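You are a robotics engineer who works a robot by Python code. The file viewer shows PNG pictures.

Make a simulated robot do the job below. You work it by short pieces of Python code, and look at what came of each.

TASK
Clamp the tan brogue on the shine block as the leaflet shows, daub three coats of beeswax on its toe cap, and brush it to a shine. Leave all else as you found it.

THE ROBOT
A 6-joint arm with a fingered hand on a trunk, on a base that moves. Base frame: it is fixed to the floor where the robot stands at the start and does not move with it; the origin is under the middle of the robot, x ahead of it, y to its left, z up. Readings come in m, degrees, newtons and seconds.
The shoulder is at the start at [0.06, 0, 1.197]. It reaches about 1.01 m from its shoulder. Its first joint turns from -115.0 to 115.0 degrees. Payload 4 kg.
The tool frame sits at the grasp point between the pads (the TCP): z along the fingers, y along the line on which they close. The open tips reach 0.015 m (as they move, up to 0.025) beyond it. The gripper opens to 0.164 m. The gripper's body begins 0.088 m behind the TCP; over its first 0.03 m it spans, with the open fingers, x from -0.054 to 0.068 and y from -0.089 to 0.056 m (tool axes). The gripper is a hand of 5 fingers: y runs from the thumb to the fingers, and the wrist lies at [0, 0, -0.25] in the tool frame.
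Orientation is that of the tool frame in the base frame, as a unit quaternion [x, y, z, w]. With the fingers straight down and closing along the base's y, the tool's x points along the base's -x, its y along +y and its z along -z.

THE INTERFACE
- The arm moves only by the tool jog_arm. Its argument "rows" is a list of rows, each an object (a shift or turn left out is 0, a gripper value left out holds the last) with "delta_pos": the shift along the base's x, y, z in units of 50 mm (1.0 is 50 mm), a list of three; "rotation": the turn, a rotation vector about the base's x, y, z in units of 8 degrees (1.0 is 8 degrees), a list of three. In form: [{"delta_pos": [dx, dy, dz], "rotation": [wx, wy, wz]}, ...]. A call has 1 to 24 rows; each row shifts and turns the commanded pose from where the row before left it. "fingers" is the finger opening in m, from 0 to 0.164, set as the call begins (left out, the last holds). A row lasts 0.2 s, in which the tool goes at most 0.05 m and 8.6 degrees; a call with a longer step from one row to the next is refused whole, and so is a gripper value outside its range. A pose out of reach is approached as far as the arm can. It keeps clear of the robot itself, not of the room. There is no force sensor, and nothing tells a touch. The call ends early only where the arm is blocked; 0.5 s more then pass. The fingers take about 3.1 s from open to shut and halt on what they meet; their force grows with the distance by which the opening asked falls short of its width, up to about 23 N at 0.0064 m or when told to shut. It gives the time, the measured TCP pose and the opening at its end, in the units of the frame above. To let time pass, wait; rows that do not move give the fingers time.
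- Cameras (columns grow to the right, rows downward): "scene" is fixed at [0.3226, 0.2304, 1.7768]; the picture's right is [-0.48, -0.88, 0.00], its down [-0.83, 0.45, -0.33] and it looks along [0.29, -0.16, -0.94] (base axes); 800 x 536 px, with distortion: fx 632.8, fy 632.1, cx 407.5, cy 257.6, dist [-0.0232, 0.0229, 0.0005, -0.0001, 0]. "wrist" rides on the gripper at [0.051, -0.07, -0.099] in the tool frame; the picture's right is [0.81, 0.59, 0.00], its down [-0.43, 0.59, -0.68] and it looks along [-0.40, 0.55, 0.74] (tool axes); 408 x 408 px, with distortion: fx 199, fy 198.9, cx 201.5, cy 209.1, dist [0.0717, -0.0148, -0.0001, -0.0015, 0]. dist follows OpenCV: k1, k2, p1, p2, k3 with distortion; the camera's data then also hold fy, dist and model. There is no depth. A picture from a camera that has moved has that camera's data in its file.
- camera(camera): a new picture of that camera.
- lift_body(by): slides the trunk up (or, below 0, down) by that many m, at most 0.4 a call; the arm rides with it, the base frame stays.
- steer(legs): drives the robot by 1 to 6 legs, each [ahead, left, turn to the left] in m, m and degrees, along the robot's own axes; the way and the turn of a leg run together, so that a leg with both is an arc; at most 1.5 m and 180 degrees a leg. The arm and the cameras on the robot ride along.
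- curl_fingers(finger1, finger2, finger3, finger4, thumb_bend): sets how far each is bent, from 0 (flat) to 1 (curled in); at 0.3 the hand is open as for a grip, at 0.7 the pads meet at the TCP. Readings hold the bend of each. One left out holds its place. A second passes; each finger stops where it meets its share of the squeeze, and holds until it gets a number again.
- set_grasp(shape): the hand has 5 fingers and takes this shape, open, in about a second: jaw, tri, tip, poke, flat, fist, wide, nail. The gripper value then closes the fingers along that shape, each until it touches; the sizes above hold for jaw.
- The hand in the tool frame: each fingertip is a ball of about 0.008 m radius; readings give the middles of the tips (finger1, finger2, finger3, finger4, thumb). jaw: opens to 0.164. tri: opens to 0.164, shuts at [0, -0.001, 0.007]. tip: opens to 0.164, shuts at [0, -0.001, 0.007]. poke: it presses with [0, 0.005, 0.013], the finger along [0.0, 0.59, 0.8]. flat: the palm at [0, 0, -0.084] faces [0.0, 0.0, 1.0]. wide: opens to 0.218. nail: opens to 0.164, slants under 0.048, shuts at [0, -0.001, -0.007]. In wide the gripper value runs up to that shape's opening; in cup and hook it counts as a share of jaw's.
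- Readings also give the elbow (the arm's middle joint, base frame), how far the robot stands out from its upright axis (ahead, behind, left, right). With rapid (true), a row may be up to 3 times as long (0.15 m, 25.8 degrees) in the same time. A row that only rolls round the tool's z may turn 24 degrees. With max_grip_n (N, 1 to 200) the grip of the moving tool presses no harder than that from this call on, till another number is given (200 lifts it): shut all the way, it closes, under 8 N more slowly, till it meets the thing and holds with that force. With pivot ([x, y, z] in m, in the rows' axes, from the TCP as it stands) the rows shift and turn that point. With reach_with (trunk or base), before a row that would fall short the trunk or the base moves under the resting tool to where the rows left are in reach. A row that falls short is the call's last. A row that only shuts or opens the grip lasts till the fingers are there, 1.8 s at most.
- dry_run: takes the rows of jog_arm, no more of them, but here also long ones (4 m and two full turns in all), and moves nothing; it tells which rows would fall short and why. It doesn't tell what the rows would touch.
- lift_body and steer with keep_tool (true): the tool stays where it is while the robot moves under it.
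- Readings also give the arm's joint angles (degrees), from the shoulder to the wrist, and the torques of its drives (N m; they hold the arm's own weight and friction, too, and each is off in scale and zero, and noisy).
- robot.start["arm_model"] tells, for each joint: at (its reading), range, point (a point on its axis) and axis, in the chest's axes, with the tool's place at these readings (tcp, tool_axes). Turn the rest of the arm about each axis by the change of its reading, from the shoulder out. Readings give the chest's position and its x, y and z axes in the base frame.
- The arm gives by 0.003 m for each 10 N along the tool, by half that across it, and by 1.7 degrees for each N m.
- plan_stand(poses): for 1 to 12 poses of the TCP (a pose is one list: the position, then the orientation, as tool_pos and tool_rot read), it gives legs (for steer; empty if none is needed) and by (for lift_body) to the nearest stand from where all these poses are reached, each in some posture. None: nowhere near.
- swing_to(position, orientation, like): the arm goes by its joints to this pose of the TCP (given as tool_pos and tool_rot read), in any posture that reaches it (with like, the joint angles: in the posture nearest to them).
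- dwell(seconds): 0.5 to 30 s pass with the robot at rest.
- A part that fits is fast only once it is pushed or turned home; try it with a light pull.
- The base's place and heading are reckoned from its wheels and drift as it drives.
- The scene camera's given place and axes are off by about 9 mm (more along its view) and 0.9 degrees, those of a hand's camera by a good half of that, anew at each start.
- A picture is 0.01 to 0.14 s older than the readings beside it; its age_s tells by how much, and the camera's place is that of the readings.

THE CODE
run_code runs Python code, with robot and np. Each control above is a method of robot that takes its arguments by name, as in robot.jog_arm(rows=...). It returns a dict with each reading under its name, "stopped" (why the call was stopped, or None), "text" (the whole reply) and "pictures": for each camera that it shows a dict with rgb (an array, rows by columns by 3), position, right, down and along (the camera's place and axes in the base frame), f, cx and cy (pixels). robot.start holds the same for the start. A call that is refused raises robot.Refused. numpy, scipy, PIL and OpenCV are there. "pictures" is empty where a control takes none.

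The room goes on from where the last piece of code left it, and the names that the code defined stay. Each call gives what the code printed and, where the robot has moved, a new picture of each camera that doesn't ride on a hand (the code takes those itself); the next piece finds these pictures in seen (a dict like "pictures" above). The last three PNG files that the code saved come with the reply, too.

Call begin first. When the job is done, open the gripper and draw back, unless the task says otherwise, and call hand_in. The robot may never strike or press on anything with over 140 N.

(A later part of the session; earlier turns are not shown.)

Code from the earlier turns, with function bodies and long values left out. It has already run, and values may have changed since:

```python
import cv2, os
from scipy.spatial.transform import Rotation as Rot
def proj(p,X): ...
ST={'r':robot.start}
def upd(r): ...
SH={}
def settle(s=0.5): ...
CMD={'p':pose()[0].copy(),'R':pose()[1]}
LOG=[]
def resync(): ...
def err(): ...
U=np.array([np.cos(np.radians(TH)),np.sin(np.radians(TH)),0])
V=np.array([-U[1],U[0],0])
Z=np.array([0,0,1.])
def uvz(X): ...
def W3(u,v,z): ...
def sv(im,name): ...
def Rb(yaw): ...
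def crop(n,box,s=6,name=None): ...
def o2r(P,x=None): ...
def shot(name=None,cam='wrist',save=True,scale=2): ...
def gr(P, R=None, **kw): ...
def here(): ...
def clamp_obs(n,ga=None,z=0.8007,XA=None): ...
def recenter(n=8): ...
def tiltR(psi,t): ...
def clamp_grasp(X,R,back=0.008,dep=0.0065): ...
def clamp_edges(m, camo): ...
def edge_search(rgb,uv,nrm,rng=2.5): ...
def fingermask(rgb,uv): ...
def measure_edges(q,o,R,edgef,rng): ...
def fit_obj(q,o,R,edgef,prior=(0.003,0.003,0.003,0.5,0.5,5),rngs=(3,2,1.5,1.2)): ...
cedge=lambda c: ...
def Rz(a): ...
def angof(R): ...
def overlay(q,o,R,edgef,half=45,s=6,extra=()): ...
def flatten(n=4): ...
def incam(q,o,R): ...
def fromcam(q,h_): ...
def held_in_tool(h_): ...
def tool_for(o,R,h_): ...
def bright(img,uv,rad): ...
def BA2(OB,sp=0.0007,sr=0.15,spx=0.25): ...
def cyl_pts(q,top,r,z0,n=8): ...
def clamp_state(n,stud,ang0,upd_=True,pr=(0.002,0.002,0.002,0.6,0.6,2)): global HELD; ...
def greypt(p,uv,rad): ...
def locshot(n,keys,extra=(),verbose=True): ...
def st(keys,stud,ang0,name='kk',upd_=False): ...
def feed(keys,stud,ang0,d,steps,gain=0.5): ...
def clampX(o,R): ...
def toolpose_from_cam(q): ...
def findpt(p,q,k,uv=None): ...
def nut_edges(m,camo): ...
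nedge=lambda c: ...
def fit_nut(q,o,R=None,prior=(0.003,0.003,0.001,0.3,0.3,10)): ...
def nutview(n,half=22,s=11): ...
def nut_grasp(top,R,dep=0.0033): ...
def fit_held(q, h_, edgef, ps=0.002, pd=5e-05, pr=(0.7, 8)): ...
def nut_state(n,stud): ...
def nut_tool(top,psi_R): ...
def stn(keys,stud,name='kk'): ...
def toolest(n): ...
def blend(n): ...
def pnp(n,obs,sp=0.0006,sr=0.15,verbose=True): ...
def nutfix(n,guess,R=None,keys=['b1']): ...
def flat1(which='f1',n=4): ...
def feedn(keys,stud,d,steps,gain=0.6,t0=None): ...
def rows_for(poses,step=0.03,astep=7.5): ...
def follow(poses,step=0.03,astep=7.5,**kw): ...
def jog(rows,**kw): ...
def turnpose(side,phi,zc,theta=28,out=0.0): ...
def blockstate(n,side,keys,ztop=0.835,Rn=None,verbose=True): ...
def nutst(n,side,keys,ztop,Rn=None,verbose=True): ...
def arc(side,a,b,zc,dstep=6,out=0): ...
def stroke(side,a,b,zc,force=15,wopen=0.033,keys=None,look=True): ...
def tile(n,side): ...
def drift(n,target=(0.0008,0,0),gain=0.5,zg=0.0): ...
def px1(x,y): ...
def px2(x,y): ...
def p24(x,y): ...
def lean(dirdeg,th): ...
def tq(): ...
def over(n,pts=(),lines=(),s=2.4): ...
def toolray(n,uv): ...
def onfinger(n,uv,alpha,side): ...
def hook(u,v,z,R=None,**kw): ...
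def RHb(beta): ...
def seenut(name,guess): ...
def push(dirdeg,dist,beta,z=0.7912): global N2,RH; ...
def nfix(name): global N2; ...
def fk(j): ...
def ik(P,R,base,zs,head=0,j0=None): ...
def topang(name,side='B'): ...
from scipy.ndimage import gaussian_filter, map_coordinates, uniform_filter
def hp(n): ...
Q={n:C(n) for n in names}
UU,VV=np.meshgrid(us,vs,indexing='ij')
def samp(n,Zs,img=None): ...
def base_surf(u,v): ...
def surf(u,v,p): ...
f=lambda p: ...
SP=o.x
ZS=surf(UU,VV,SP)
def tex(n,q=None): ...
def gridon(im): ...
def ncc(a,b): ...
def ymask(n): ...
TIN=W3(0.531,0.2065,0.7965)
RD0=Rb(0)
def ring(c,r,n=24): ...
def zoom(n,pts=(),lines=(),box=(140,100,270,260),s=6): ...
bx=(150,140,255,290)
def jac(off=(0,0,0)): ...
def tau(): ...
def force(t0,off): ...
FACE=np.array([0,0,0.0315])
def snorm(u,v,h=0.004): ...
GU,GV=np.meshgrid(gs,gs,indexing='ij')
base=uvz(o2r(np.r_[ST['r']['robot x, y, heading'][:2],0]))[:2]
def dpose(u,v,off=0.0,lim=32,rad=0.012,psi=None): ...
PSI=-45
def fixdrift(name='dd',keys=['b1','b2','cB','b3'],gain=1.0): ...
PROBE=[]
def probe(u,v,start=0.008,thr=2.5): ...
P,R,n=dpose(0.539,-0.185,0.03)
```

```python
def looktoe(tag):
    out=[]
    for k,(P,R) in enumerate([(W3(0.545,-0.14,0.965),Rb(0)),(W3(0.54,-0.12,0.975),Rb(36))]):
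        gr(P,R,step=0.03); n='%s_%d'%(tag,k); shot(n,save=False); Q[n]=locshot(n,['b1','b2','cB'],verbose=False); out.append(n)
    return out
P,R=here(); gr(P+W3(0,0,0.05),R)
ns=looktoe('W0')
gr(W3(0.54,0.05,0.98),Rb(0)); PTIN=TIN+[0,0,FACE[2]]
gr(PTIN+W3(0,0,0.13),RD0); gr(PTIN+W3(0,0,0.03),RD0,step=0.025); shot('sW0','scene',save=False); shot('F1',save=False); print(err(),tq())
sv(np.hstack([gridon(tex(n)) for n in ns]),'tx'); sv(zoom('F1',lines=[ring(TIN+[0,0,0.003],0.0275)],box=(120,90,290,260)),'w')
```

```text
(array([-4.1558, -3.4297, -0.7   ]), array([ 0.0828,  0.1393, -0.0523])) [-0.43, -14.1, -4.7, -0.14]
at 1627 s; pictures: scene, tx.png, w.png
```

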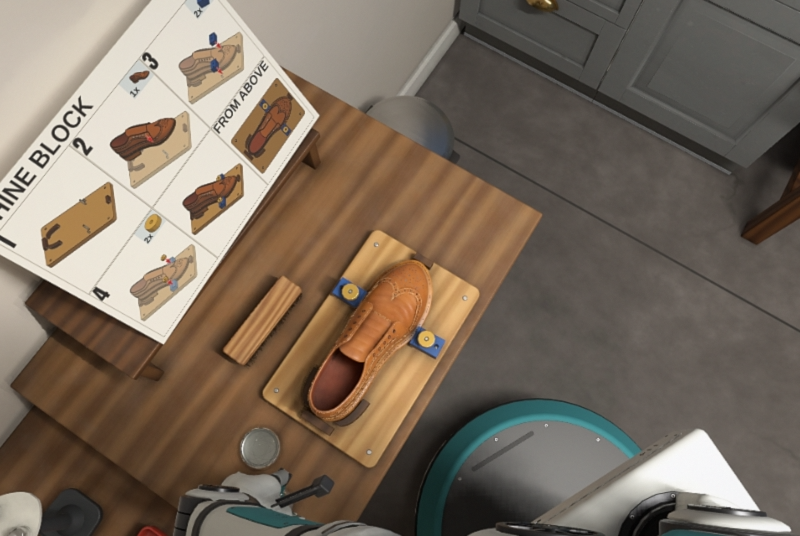

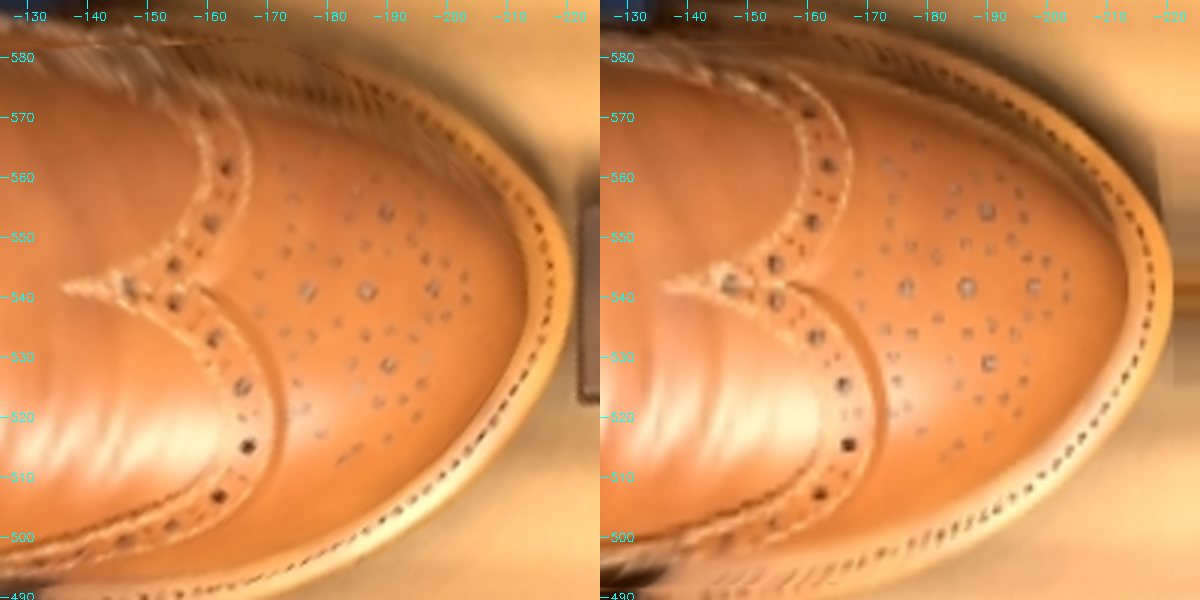

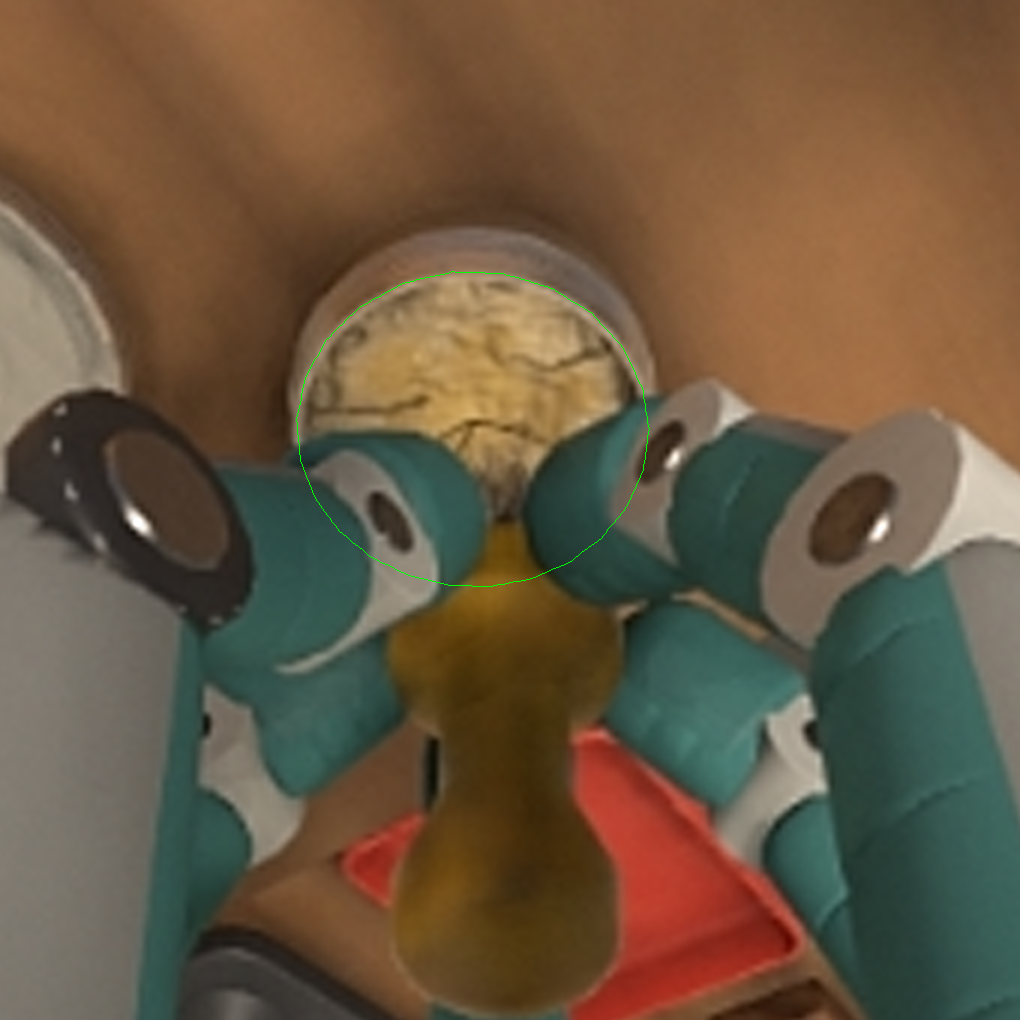

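```python
print(np.round(LOG[-6:],1)); recenter(2)
gr(PTIN+W3(0,0,0.014),RD0,step=0.01); t1=tau(); gr(PTIN+W3(0,0,0.009),RD0,step=0.005); t0=(t1+tau())/2; print(err()[0])
off=0.009
while off>-0.012:
    off-=0.0015; gr(PTIN+W3(0,0,off),RD0,step=0.004); F=force(t0,FACE); print(round(off*1000,1),F.round(1),err()[0].round(1))
    if F[2]>3.5: break
shot('F2',save=False); sv(zoom('F2',lines=[ring(TIN+[0,0,0.003],0.0275)],box=(120,90,290,260)),'w')
```

```text
[[-0.6 -0.5 -0.7  0.  -0.  -0.2]
 [-0.  -0.6 -1.2  0.1  0.1  0.1]
 [-0.2 -0.3 -1.4  0.4  0.1 -0.2]
 [-1.  -0.7 -1.2  0.1  0.  -0.1]
 [-5.4  0.5 -0.6  0.1  0.1 -0.1]
 [-4.2 -3.4 -0.7  0.1  0.1 -0.1]]
recenter [-4.76 -1.48 -0.65  0.08  0.14 -0.05]
[ 3.9442  0.7703 -0.6   ]
7.5 [-0.  -0.1  0.2] [4.2 1.2 0.1]
6.0 [ 0.2 -0.3 -0.2] [4.3 2.2 0. ]
4.5 [ 0.3 -0.2 -0.7] [ 5.8  1.6 -0.3]
3.0 [ 0.2 -0.1 -0.7] [ 5.1  0.1 -2.1]
1.5 [-0.3 -0.   1.4] [ 5.2  0.1 -0.9]
0.0 [-0.5 -0.3  3.7] [5.2 1.1 0.2]
at 1635 s; pictures: scene, w.png
```

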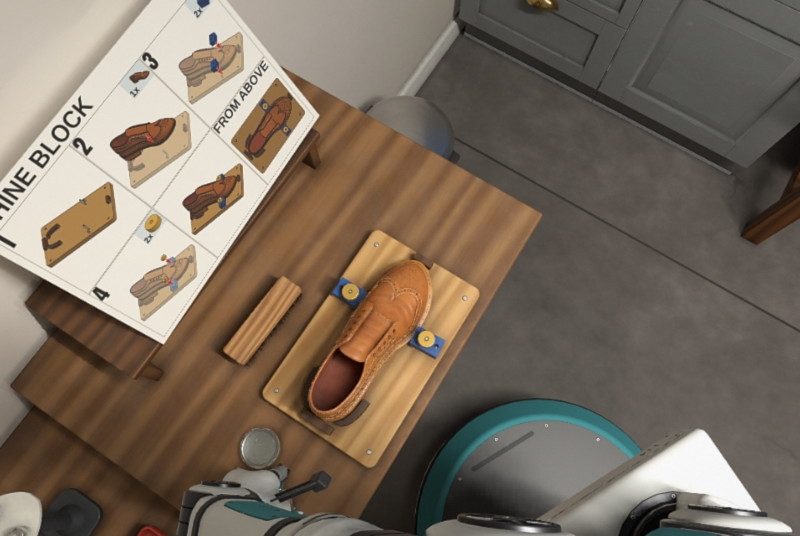

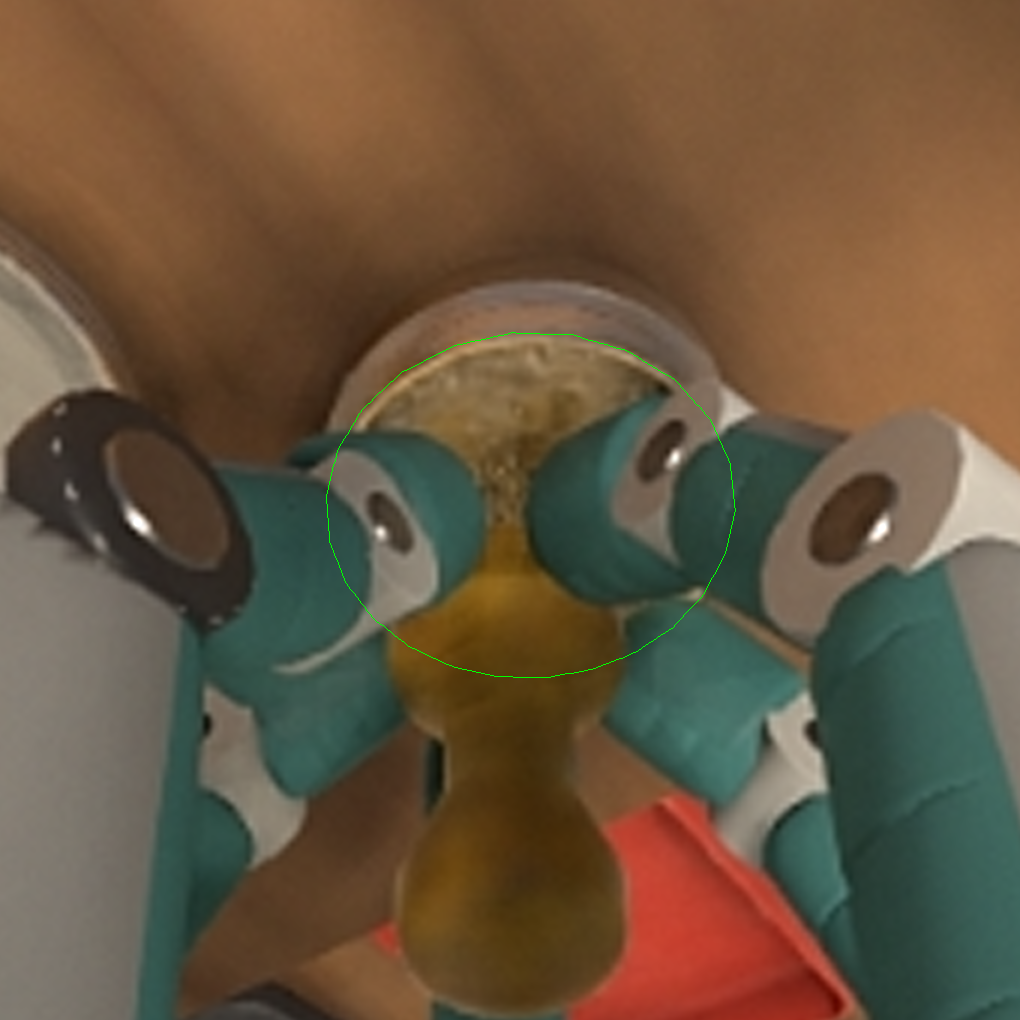

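```python
CMD['p']=CMD['p']+np.array([0.0048,0.0010,-0.0005])
def swirl(off,turns=3,r=0.004,tw=12):
    ps=[(PTIN+W3(0,0,off),RD0)]
    N=8*turns
    for i in range(N):
        a=2*np.pi*i/8; ps.append((PTIN+W3(r*np.cos(a),r*np.sin(a),off),Rz(tw*np.sin(2*np.pi*i/12))*RD0))
    ps.append((PTIN+W3(0,0,off),RD0))
    for i in range(0,len(ps),13):
        follow(ps[i:i+13],step=0.006,astep=8); print(force(t0,FACE).round(1),err()[0].round(1))
swirl(-0.001)
settle(); print(force(t0,FACE).round(1))
gr(PTIN+W3(0,0,0.03),RD0,step=0.008); shot('F3',save=False); print(err()[0])
gr(PTIN+W3(0,0,0.08),RD0,step=0.02); shot('F4',save=False)
sv(np.hstack([zoom(n,lines=[ring(TIN+[0,0,0.003],0.0275)],box=(150,90,255,290)) for n in ('F1','F3','F4')]),'w')
```

```text
[1.2 0.5 4.3] [-0.1  0.1  0. ]
[ 0.9 -1.6  4.9] [ 0.9 -0.1  2.4]
[ 1.1 -1.7  4.5]
[ 0.9442  0.3703 -0.8   ]
at 1645 s; pictures: scene, w.png
```

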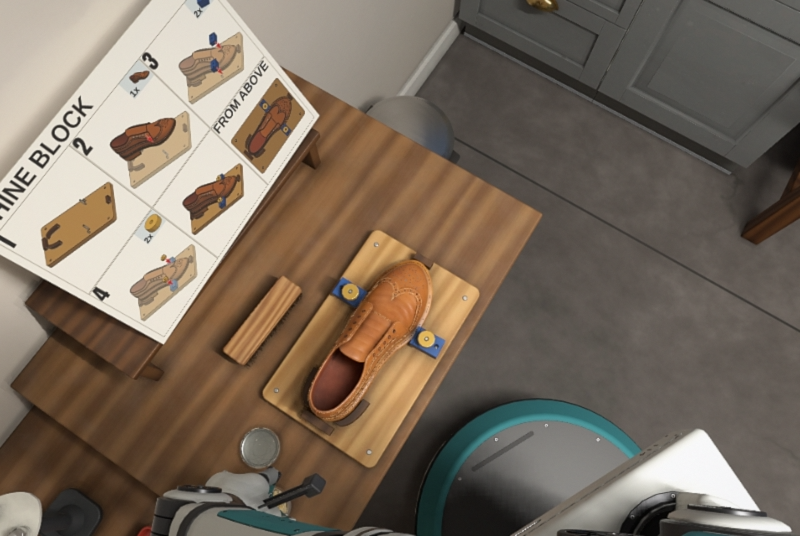

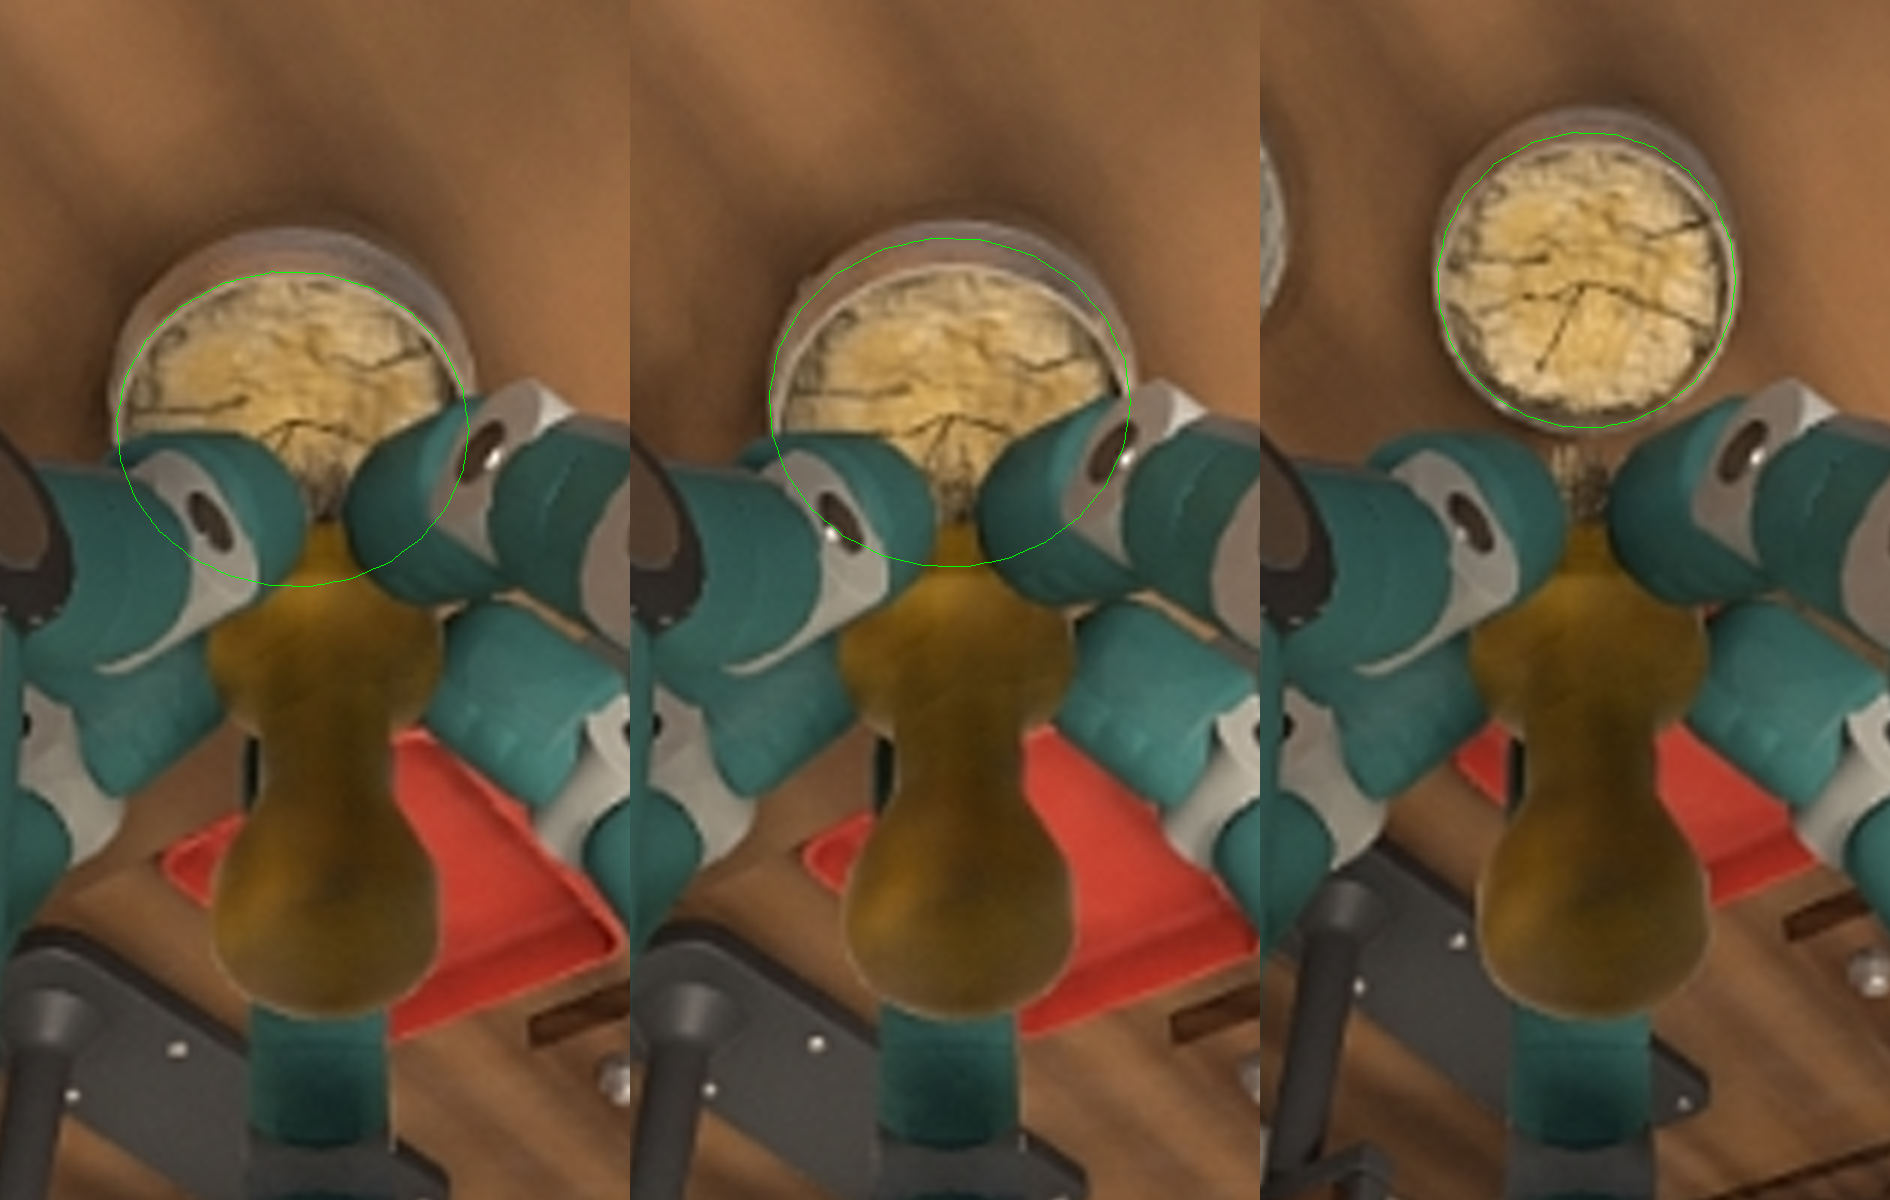

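```python
rowsUV=[[(0.510,-0.167),(0.568,-0.166)],[(0.566,-0.178),(0.511,-0.179)],[(0.517,-0.190),(0.561,-0.189)],[(0.554,-0.200),(0.525,-0.200)],[(0.533,-0.207),(0.547,-0.207)]]
def densify(pts,ds=0.004):
    out=[pts[0]]
    for a,b in zip(pts[:-1],pts[1:]):
        a,b=np.array(a),np.array(b); n=max(1,int(np.ceil(np.linalg.norm(b-a)/ds))); out+=[tuple(a+(b-a)*(i+1)/n) for i in range(n)]
    return out
PATH=densify([p for r in rowsUV for p in r]); DP=[dpose(u,v) for u,v in PATH]; print(len(PATH))
def runpath(DP,off,ch=7,base=None,adapt=None):
    ts=[]; log=[]
    for k,i in enumerate(range(0,len(DP),ch)):
        seg=DP[i:i+ch]; r=follow([(P+n*off,R) for P,R,n in seg],step=0.007,astep=5); ts.append(tau())
        if r['stopped']: print('STOPPED',r['stopped']); break
        if base is not None:
            F=force(base[k],FACE); Fn=float(F@uvz(seg[-1][2])); log.append(round(Fn,1))
            if adapt: off=float(np.clip(off+np.clip((Fn-adapt)/2500*0.5,-0.0008,0.0015),-0.004,0.002))
    if base is not None: print('force along the way',log,'last off %.1f'%(off*1000))
    return ts
def totoe():
    P,R=here(); gr(np.r_[P[:2],0.975],R); gr(W3(0.54,0.0,0.98),Rb(-20),step=0.035); gr(W3(0.535,-0.175,0.96),Rb(PSI),step=0.03)
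    P,R,n=dpose(0.535,-0.18,0.03); gr(P,R,step=0.015); settle(1.5); print('drift',fixdrift(keys=['b1','b2','cB'],gain=0.8))
totoe()
P,R,n=DP[0]; gr(P+n*0.012,R,step=0.008,astep=5); gr(P+n*0.009,R)
BASE=runpath(DP,0.009); print(np.round(BASE,1)); print(np.round(err()[0],1))
P,R,n=dpose(0.535,-0.18,0.03); gr(P,R,step=0.008,astep=5); settle(1); print('drift',fixdrift(keys=['b1','b2','cB'],gain=0.8))
```

```text
69
drift [ 1.  -1.4  2.2]
[[ -0.6 -12.9  -4.9   0.4  -0. ]
 [ -0.1 -16.4  -5.8   0.1   0.2]
 [ -0.7 -17.2  -6.1   0.2   0.4]
 [ -0.8 -13.7  -5.2   0.2  -0. ]
 [ -0.4 -11.2  -3.6   0.4   0.1]
 [ -0.7 -13.6  -4.5   0.4  -0. ]
 [ -0.3 -17.8  -5.5   0.4   0.3]
 [ -0.6 -17.1  -5.2   0.5   0.3]
 [ -0.6 -13.9  -3.5   0.6   0.2]
 [ -0.3 -17.3  -5.    0.6   0.3]]
[-0.1  1.  -1.5]
drift [-0.9  1.2  0.6]
at 1682 s; pictures: scene
```

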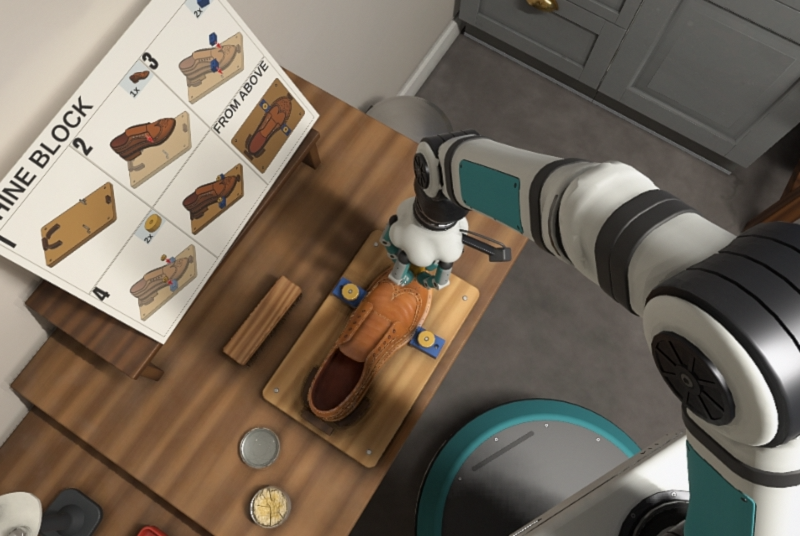

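```python
def touchdown(DP0,target=4.0):
    P,R,n=DP0; gr(P+n*0.012,R,step=0.008,astep=5); t1=tau(); gr(P+n*0.007,R,step=0.004); t0=(t1+tau())/2; off=0.005
    while off>-0.005:
        off-=0.0015; gr(P+n*off,R,step=0.004); Fn=force(t0,FACE)@uvz(n)
        if Fn>target-1.5: break
    off=off+(Fn-target)/2500; print('touch: F %.1f, off %.1f'%(Fn,off*1000)); return off
def liftoff():
    P,R=here(); gr(P-R.apply([0,0,0.012]),R,step=0.006); P,R,n=dpose(0.535,-0.18,0.035); gr(P,R,step=0.01,astep=5); gr(P+W3(0,0,0.05),R)
off=touchdown(DP[0],4.5); runpath(DP,off,base=BASE,adapt=4.5); liftoff()
ns=looktoe('W1'); print(ST['r']['bend'],ST['r']['width'])
sv(np.vstack([np.hstack([gridon(tex(n)) for n in ('W0_0','W0_1')]),np.hstack([gridon(tex(n)) for n in ns])]),'tx'); sv(over(ns[1]),'w')
```

```text
touch: F 3.8, off -1.3
force along the way [3.5, 7.1, 4.9, 6.6, 5.3, 2.8, 5.8, 5.3, 2.1, 3.6] last off -0.9
[0.65, 0.65, 0.65, 0.65, 0.64] 0.0243
at 1718 s; pictures: scene, tx.png, w.png
```

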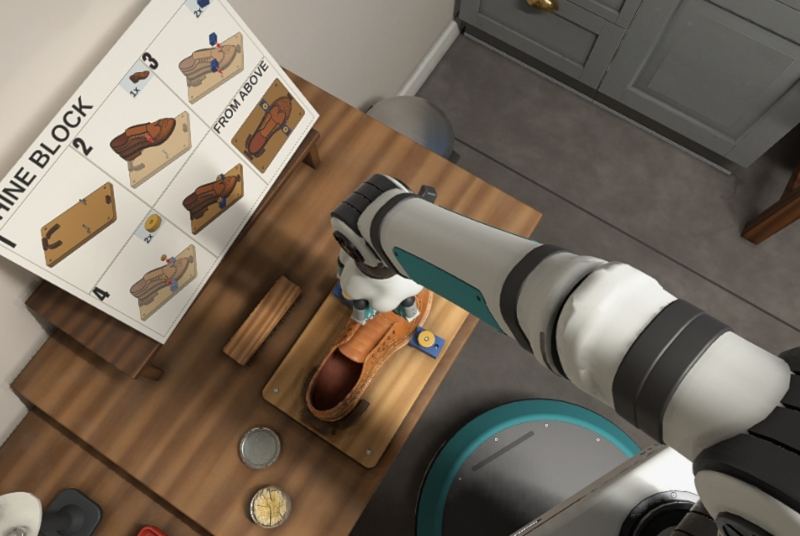

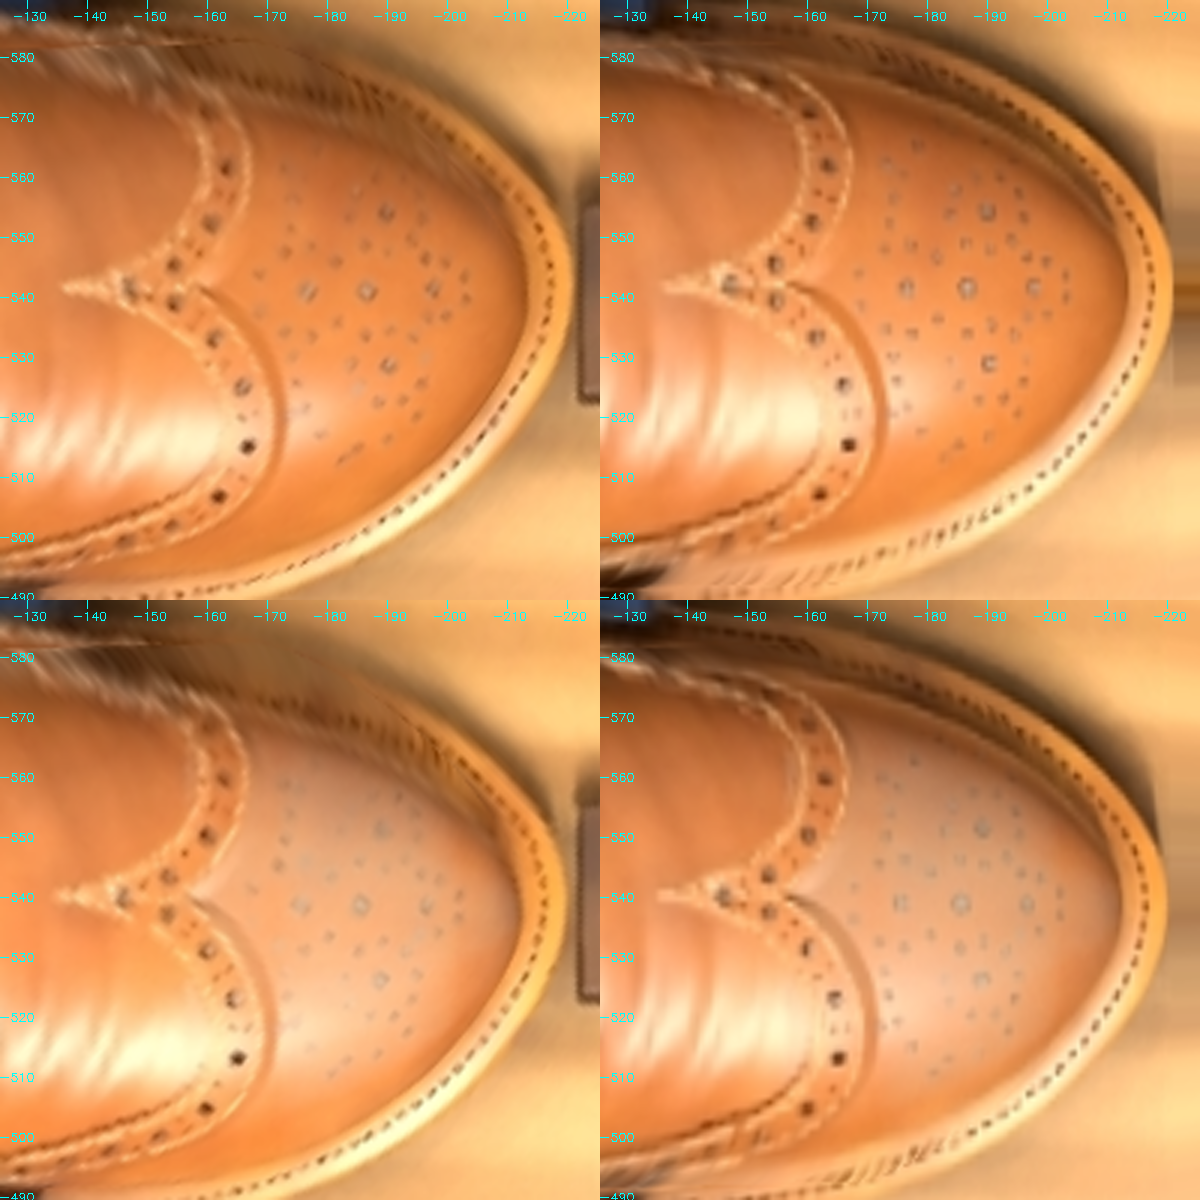

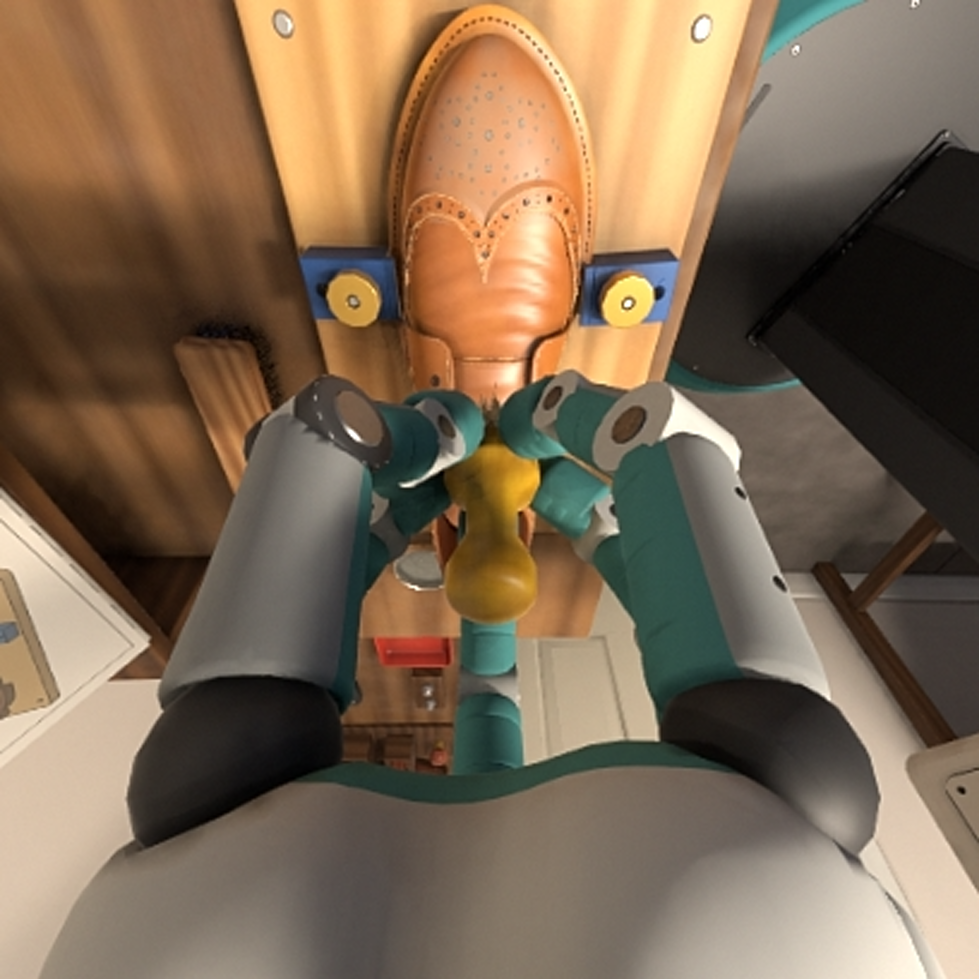

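```python
SP0=SP.copy()
def texf(n,shift=(0,0),img=None):
    X=(UU+shift[0])[...,None]*U+(VV+shift[1])[...,None]*V+ZS[...,None]*Z; p=proj(Q[n],X.reshape(-1,3)); im=SH[n]['rgb'].astype(np.float32)
    return np.dstack([map_coordinates(im[...,c],[p[:,1],p[:,0]],order=1,mode='nearest').reshape(UU.shape) for c in range(3)])
def shoeshift(n,ref):
    f=lambda I:(lambda g: gaussian_filter(g,1)-gaussian_filter(g,5))(np.log(I[...,0]+10))[40:160,40:170]
    a=f(texf(ref)); best=max((ncc(a,f(texf(n,(du,dv)))),du,dv) for du in np.arange(-0.004,0.0041,0.0005) for dv in np.arange(-0.002,0.0031,0.0005)); return best
def show(a,lo,hi): return gridon(cv2.resize(cv2.applyColorMap(np.clip((a[::-1,::-1]-lo)/(hi-lo)*255,0,255).astype(np.uint8),cv2.COLORMAP_VIRIDIS)[...,::-1].copy(),None,fx=3,fy=3))
def br(I): return gaussian_filter(I[...,2],1.5)/gaussian_filter(I[...,0],1.5)
s1=shoeshift('W1_1','W0_1'); print(s1)
hz=[br(texf('W1_%d'%k,s1[1:]))-br(texf('W0_%d'%k)) for k in (0,1)]
sv(np.hstack([show(h_,-0.05,0.3) for h_ in hz]),'hz')
def flanks(tag):
    out=[]
    for k,(P,R) in enumerate([(W3(0.50,-0.185,0.945),Rb(-54)),(W3(0.58,-0.185,0.95),Rb(-54-180))]):
        if k: gr(W3(0.54,-0.185,0.96),Rb(-144))
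        gr(P,R,step=0.03); n='%s_f%d'%(tag,k); shot(n,save=False); Q[n]=locshot(n,['b1','b2','cB','cA'],verbose=False); out.append(n); print(ST['r']['joint angles'])
    gr(W3(0.54,-0.185,0.96),Rb(-144)); gr(W3(0.54,-0.185,0.96),Rb(PSI))
    return out
fl=flanks('W1'); sv(np.hstack([crop(n,(110,30,300,190),5) for n in fl]),'w')
```

```text
(np.float32(0.89159733), np.float64(-0.0025), np.float64(0.001))
[-6.4, 17.2, 0.0, 121.1, -0.5, 41.7, -57.3]
[-9.4, 25.9, 0.0, 106.3, 0.1, 48.0, 125.4]
at 1736 s; pictures: scene, hz.png, w.png
```

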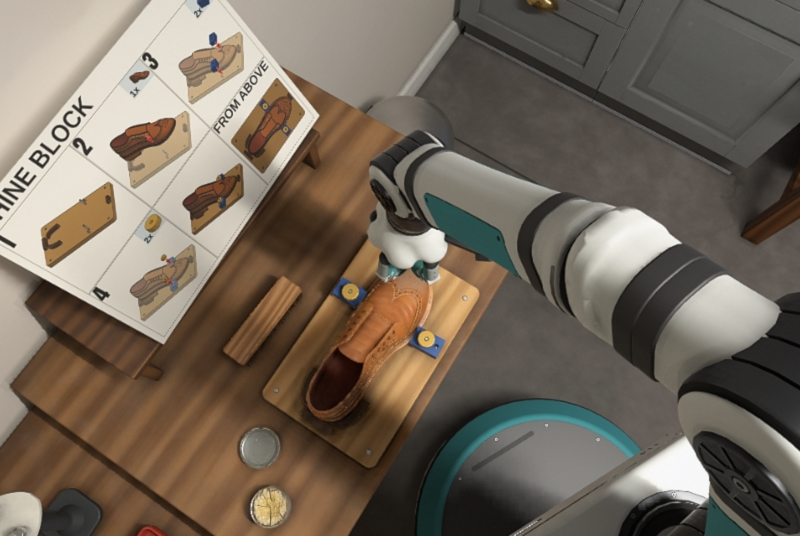

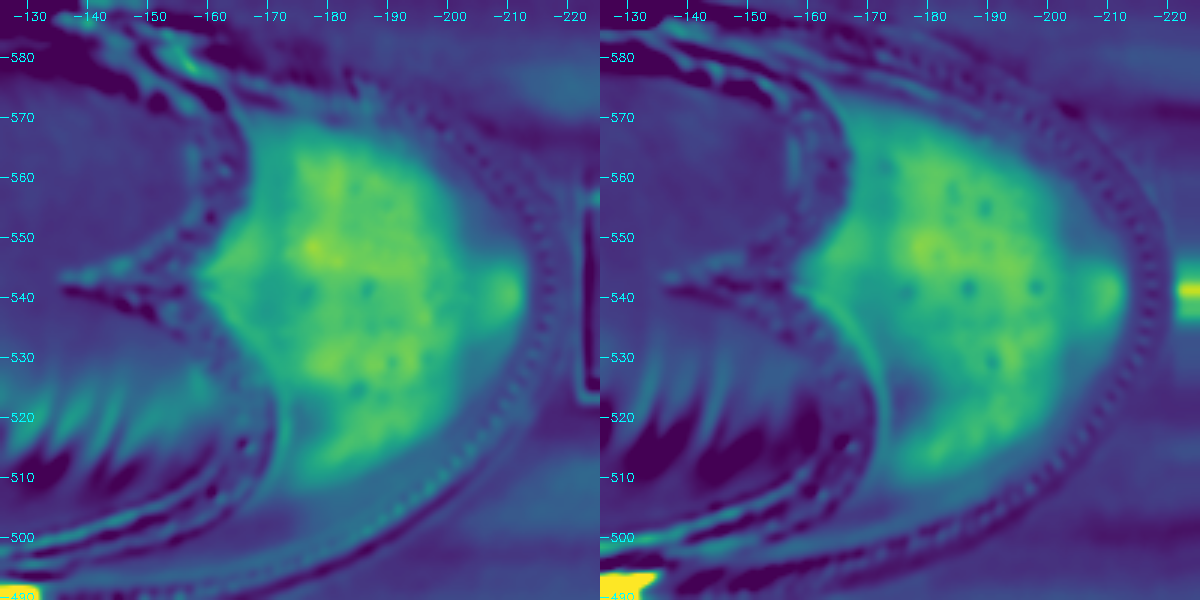

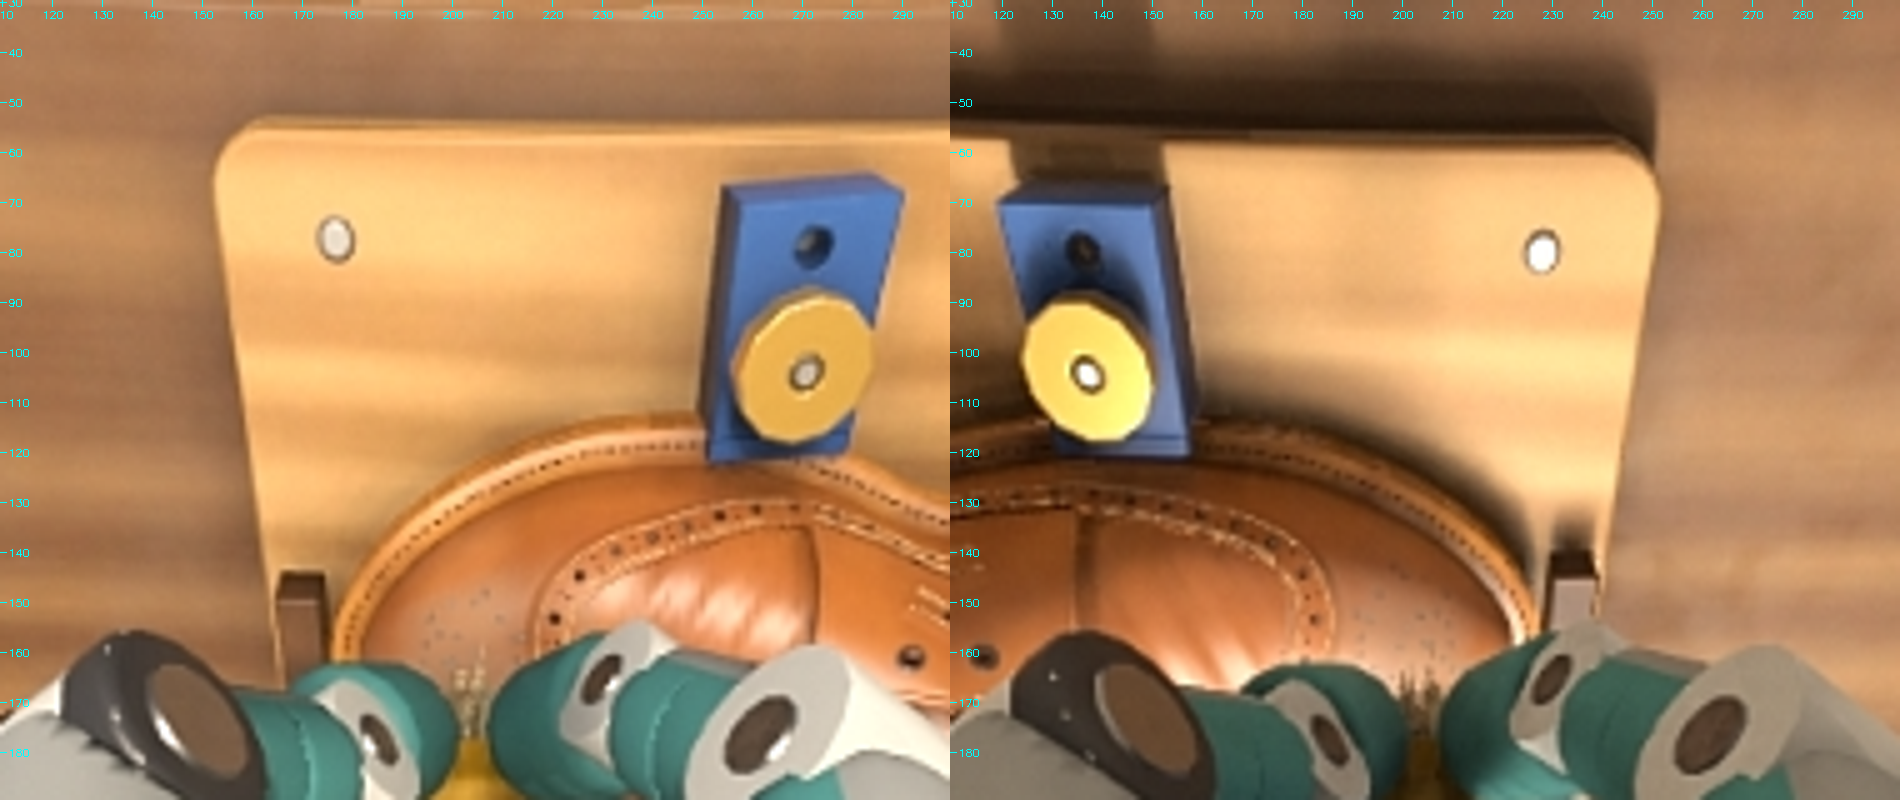

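```python
SP=SP0.copy(); SP[0]-=0.002; SP[1]+=0.001
from scipy.optimize import brentq
def flankpose(ang,zp=0.831,tilt=30):
    d=np.array([np.cos(np.radians(ang)),np.sin(np.radians(ang))]); c=np.array([SP[0],-0.165])
    r=brentq(lambda r: surf(*(c+r*d),SP)-zp,0,0.07); p=c+r*d; g=snorm(*p,h=0.001); m=W3(g[0],g[1],1); m/=np.linalg.norm(m)
    dd=W3(g[0],g[1],0); dd/=np.linalg.norm(dd); t=np.radians(tilt); n=dd*np.sin(t)+Z*np.cos(t); e=-dd*np.cos(t)+Z*np.sin(t)
    R=Rot.from_rotvec(np.cross(Z,dd)*t)*Rb(PSI)
    return W3(p[0],p[1],zp)-0.012*e-R.apply(FACE),R,m
ANG=np.arange(172,368.1,5.5); FP=[flankpose(a) for a in ANG]
zs=ST['r']['chest position'][2]; j0=ST['r']['joint angles']
for a,(P,R,m) in list(zip(ANG,FP))[::5]:
    j0=ik(P,R,base,zs,0.6,j0)[0]; print(a,uvz(P+R.apply(FACE)).round(4),uvz(m).round(2),np.round(j0))
print(robot.dry_run(rows=rows_for([(P+m*0.008,R) for P,R,m in FP[::3]],0.3,90))['text'][:300])
```

```text
172.0 [ 0.485  -0.1602  0.825 ] [-0.82 -0.07  0.56] [  3.  23.   0. 145. -55. -21. -19.]
199.5 [ 0.4915 -0.1825  0.825 ] [-0.71 -0.4   0.58] [  12.   27.    0.  134. -103.  -29.   23.]
227.0 [ 0.5033 -0.1987  0.825 ] [-0.61 -0.56  0.56] [  14.   32.    0.  125. -121.  -35.   41.]
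254.5 [ 0.5196 -0.2125  0.825 ] [-0.43 -0.7   0.57] [  14.   37.    0.  114. -135.  -44.   57.]
282.0 [ 0.549  -0.2151  0.825 ] [ 0.35 -0.71  0.61] [   4.   52.    0.   84. -164.  -71.   94.]
309.5 [ 0.5672 -0.201   0.825 ] [ 0.6  -0.57  0.56] [  -2.   56.    0.   75. -171.  -77.  105.]
337.0 [ 0.5792 -0.1847  0.825 ] [ 0.71 -0.39  0.59] [  -7.   58.    0.   72. -176.  -80.  112.]
364.5 [ 0.5859 -0.1623  0.825 ] [ 0.82 -0.03  0.58] [ -15.   58.    0.   72. -185.  -80.  124.]
would fall short: row 1 (row 1: joint 6 at its end (1 is at the shoulder); short by 0.02 m and 5.0 degrees; another posture of the arm reaches the last pose; with reach_with the robot looks for a place from which the rows are in reach)
fingertips at the last pose, as now bent (base frame): [[0.598,
at 1736 s; pictures: scene
```

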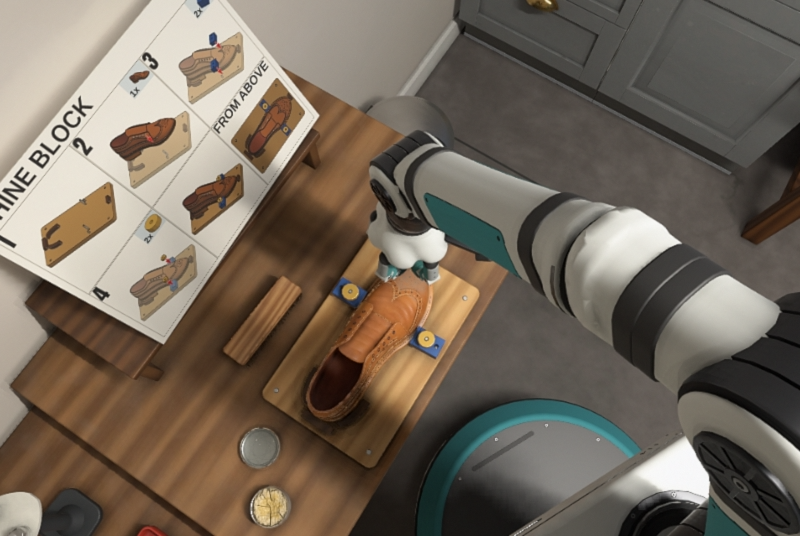

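```python
def flankpose(ang,zp=0.831,tilt=22):
    d=np.array([np.cos(np.radians(ang)),np.sin(np.radians(ang))]); c=np.array([SP[0],-0.165])
    r=brentq(lambda r: surf(*(c+r*d),SP)-zp,0,0.07); p=c+r*d; g=snorm(*p,h=0.001); m=W3(g[0],g[1],1); m/=np.linalg.norm(m)
    dd=W3(g[0],g[1],0); dd/=np.linalg.norm(dd); dd=dd-0.35*V; dd/=np.linalg.norm(dd); t=np.radians(tilt); n=dd*np.sin(t)+Z*np.cos(t)
    e=-(m-n*(m@n)); e/=np.linalg.norm(e)
    R=Rot.from_rotvec(np.cross(Z,dd)*t)*Rb(PSI)
    return W3(p[0],p[1],zp)-0.012*e-R.apply(FACE),R,m
ANG=np.arange(180,360.1,5.0); FP=[flankpose(a) for a in ANG]
j0=ST['r']['joint angles']
for a,(P,R,m) in list(zip(ANG,FP))[::6]:
    j=ik(P,R,base,zs,0.6,[0,35,0,110,30,40,-100])[0]; print(a,uvz(P+R.apply(FACE)).round(4),uvz(m).round(2),np.round(j))
P,R,n=dpose(0.535,-0.18,0.03); gr(P,R,step=0.015); settle(1.5); print('drift',fixdrift(keys=['b1','b2','cB'],gain=0.7))
print(robot.dry_run(rows=rows_for([(P+m*0.008,R) for P,R,m in FP[::3]],0.3,90))['text'][:200])
```

```text
180.0 [ 0.4846 -0.1639  0.827 ] [-0.8  -0.08  0.59] [   4.   23.    0.  136.   67.   20. -141.]
210.0 [ 0.4942 -0.1883  0.8268] [-0.67 -0.47  0.57] [   9.   29.    0.  125.   45.   32. -121.]
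240.0 [ 0.5088 -0.2052  0.8267] [-0.55 -0.63  0.55] [   9.   33.    0.  118.   37.   38. -113.]
270.0 [ 0.5351 -0.2188  0.8265] [-0.04 -0.73  0.68] [  7.  41.   0. 102.  24.  52. -97.]
300.0 [ 0.5633 -0.2059  0.8267] [ 0.55 -0.62  0.56] [ -0.  48.   0.  88.  13.  64. -80.]
330.0 [ 0.578  -0.1882  0.8268] [ 0.68 -0.44  0.58] [ -4.  50.   0.  84.   9.  66. -74.]
360.0 [ 0.5866 -0.1633  0.827 ] [ 0.8  -0.04  0.59] [-11.  51.   0.  82.   2.  69. -63.]
drift [-2.4 -0.6 -1.3]
every row is in reach
fingertips at the last pose, as now bent (base frame): [[0.592, 0.14, 0.862], [0.603, 0.159, 0.858], [0.624, 0.152, 0.849], [0.624, 0.129, 0.85], [0.605, 0.123, 0.858]]
at 1739 s; pictures: scene
```

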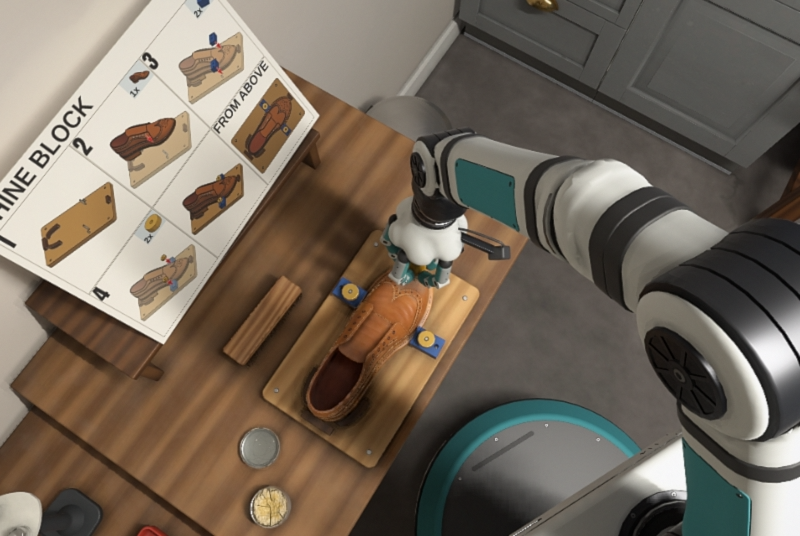

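```python
def toflank():
    P,R,m=FP[0]; gr(P+m*0.012+Z*0.025,R,step=0.008,astep=5); gr(P+m*0.012,R,step=0.008)
toflank(); gr(FP[0][0]+FP[0][2]*0.009,FP[0][1])
BASEF=runpath(FP,0.009,ch=4); 
P,R=here(); gr(P+Z*0.03,R,step=0.01); P,R,n=dpose(0.535,-0.18,0.025); gr(P,R,step=0.01,astep=5)
toflank(); off=touchdown(FP[0],3.0); runpath(FP,off,ch=4,base=BASEF,adapt=3.0)
P,R=here(); gr(P+FP[-1][2]*0.008,R,step=0.006); gr(P+FP[-1][2]*0.008+Z*0.03,R,step=0.01); liftoff()
ns=looktoe('W1b'); s2=shoeshift('W1b_1','W0_1'); print(s2)
hz2=[br(texf('W1b_%d'%k,s2[1:]))-br(texf('W0_%d'%k)) for k in (0,1)]
sv(np.vstack([np.hstack([show(h_,-0.05,0.3) for h_ in hz]),np.hstack([show(h_,-0.05,0.3) for h_ in hz2])]),'hz'); sv(over(ns[1]),'w')
```

```text
touch: F 2.2, off -1.3
force along the way [0.6, 5.2, 6.5, 3.5, 2.7, 4.5, 6.0, 1.0, -0.0, 2.6] last off -0.8
(np.float32(0.9452499), np.float64(-0.0005), np.float64(0.001))
at 1800 s; pictures: scene, hz.png, w.png
```

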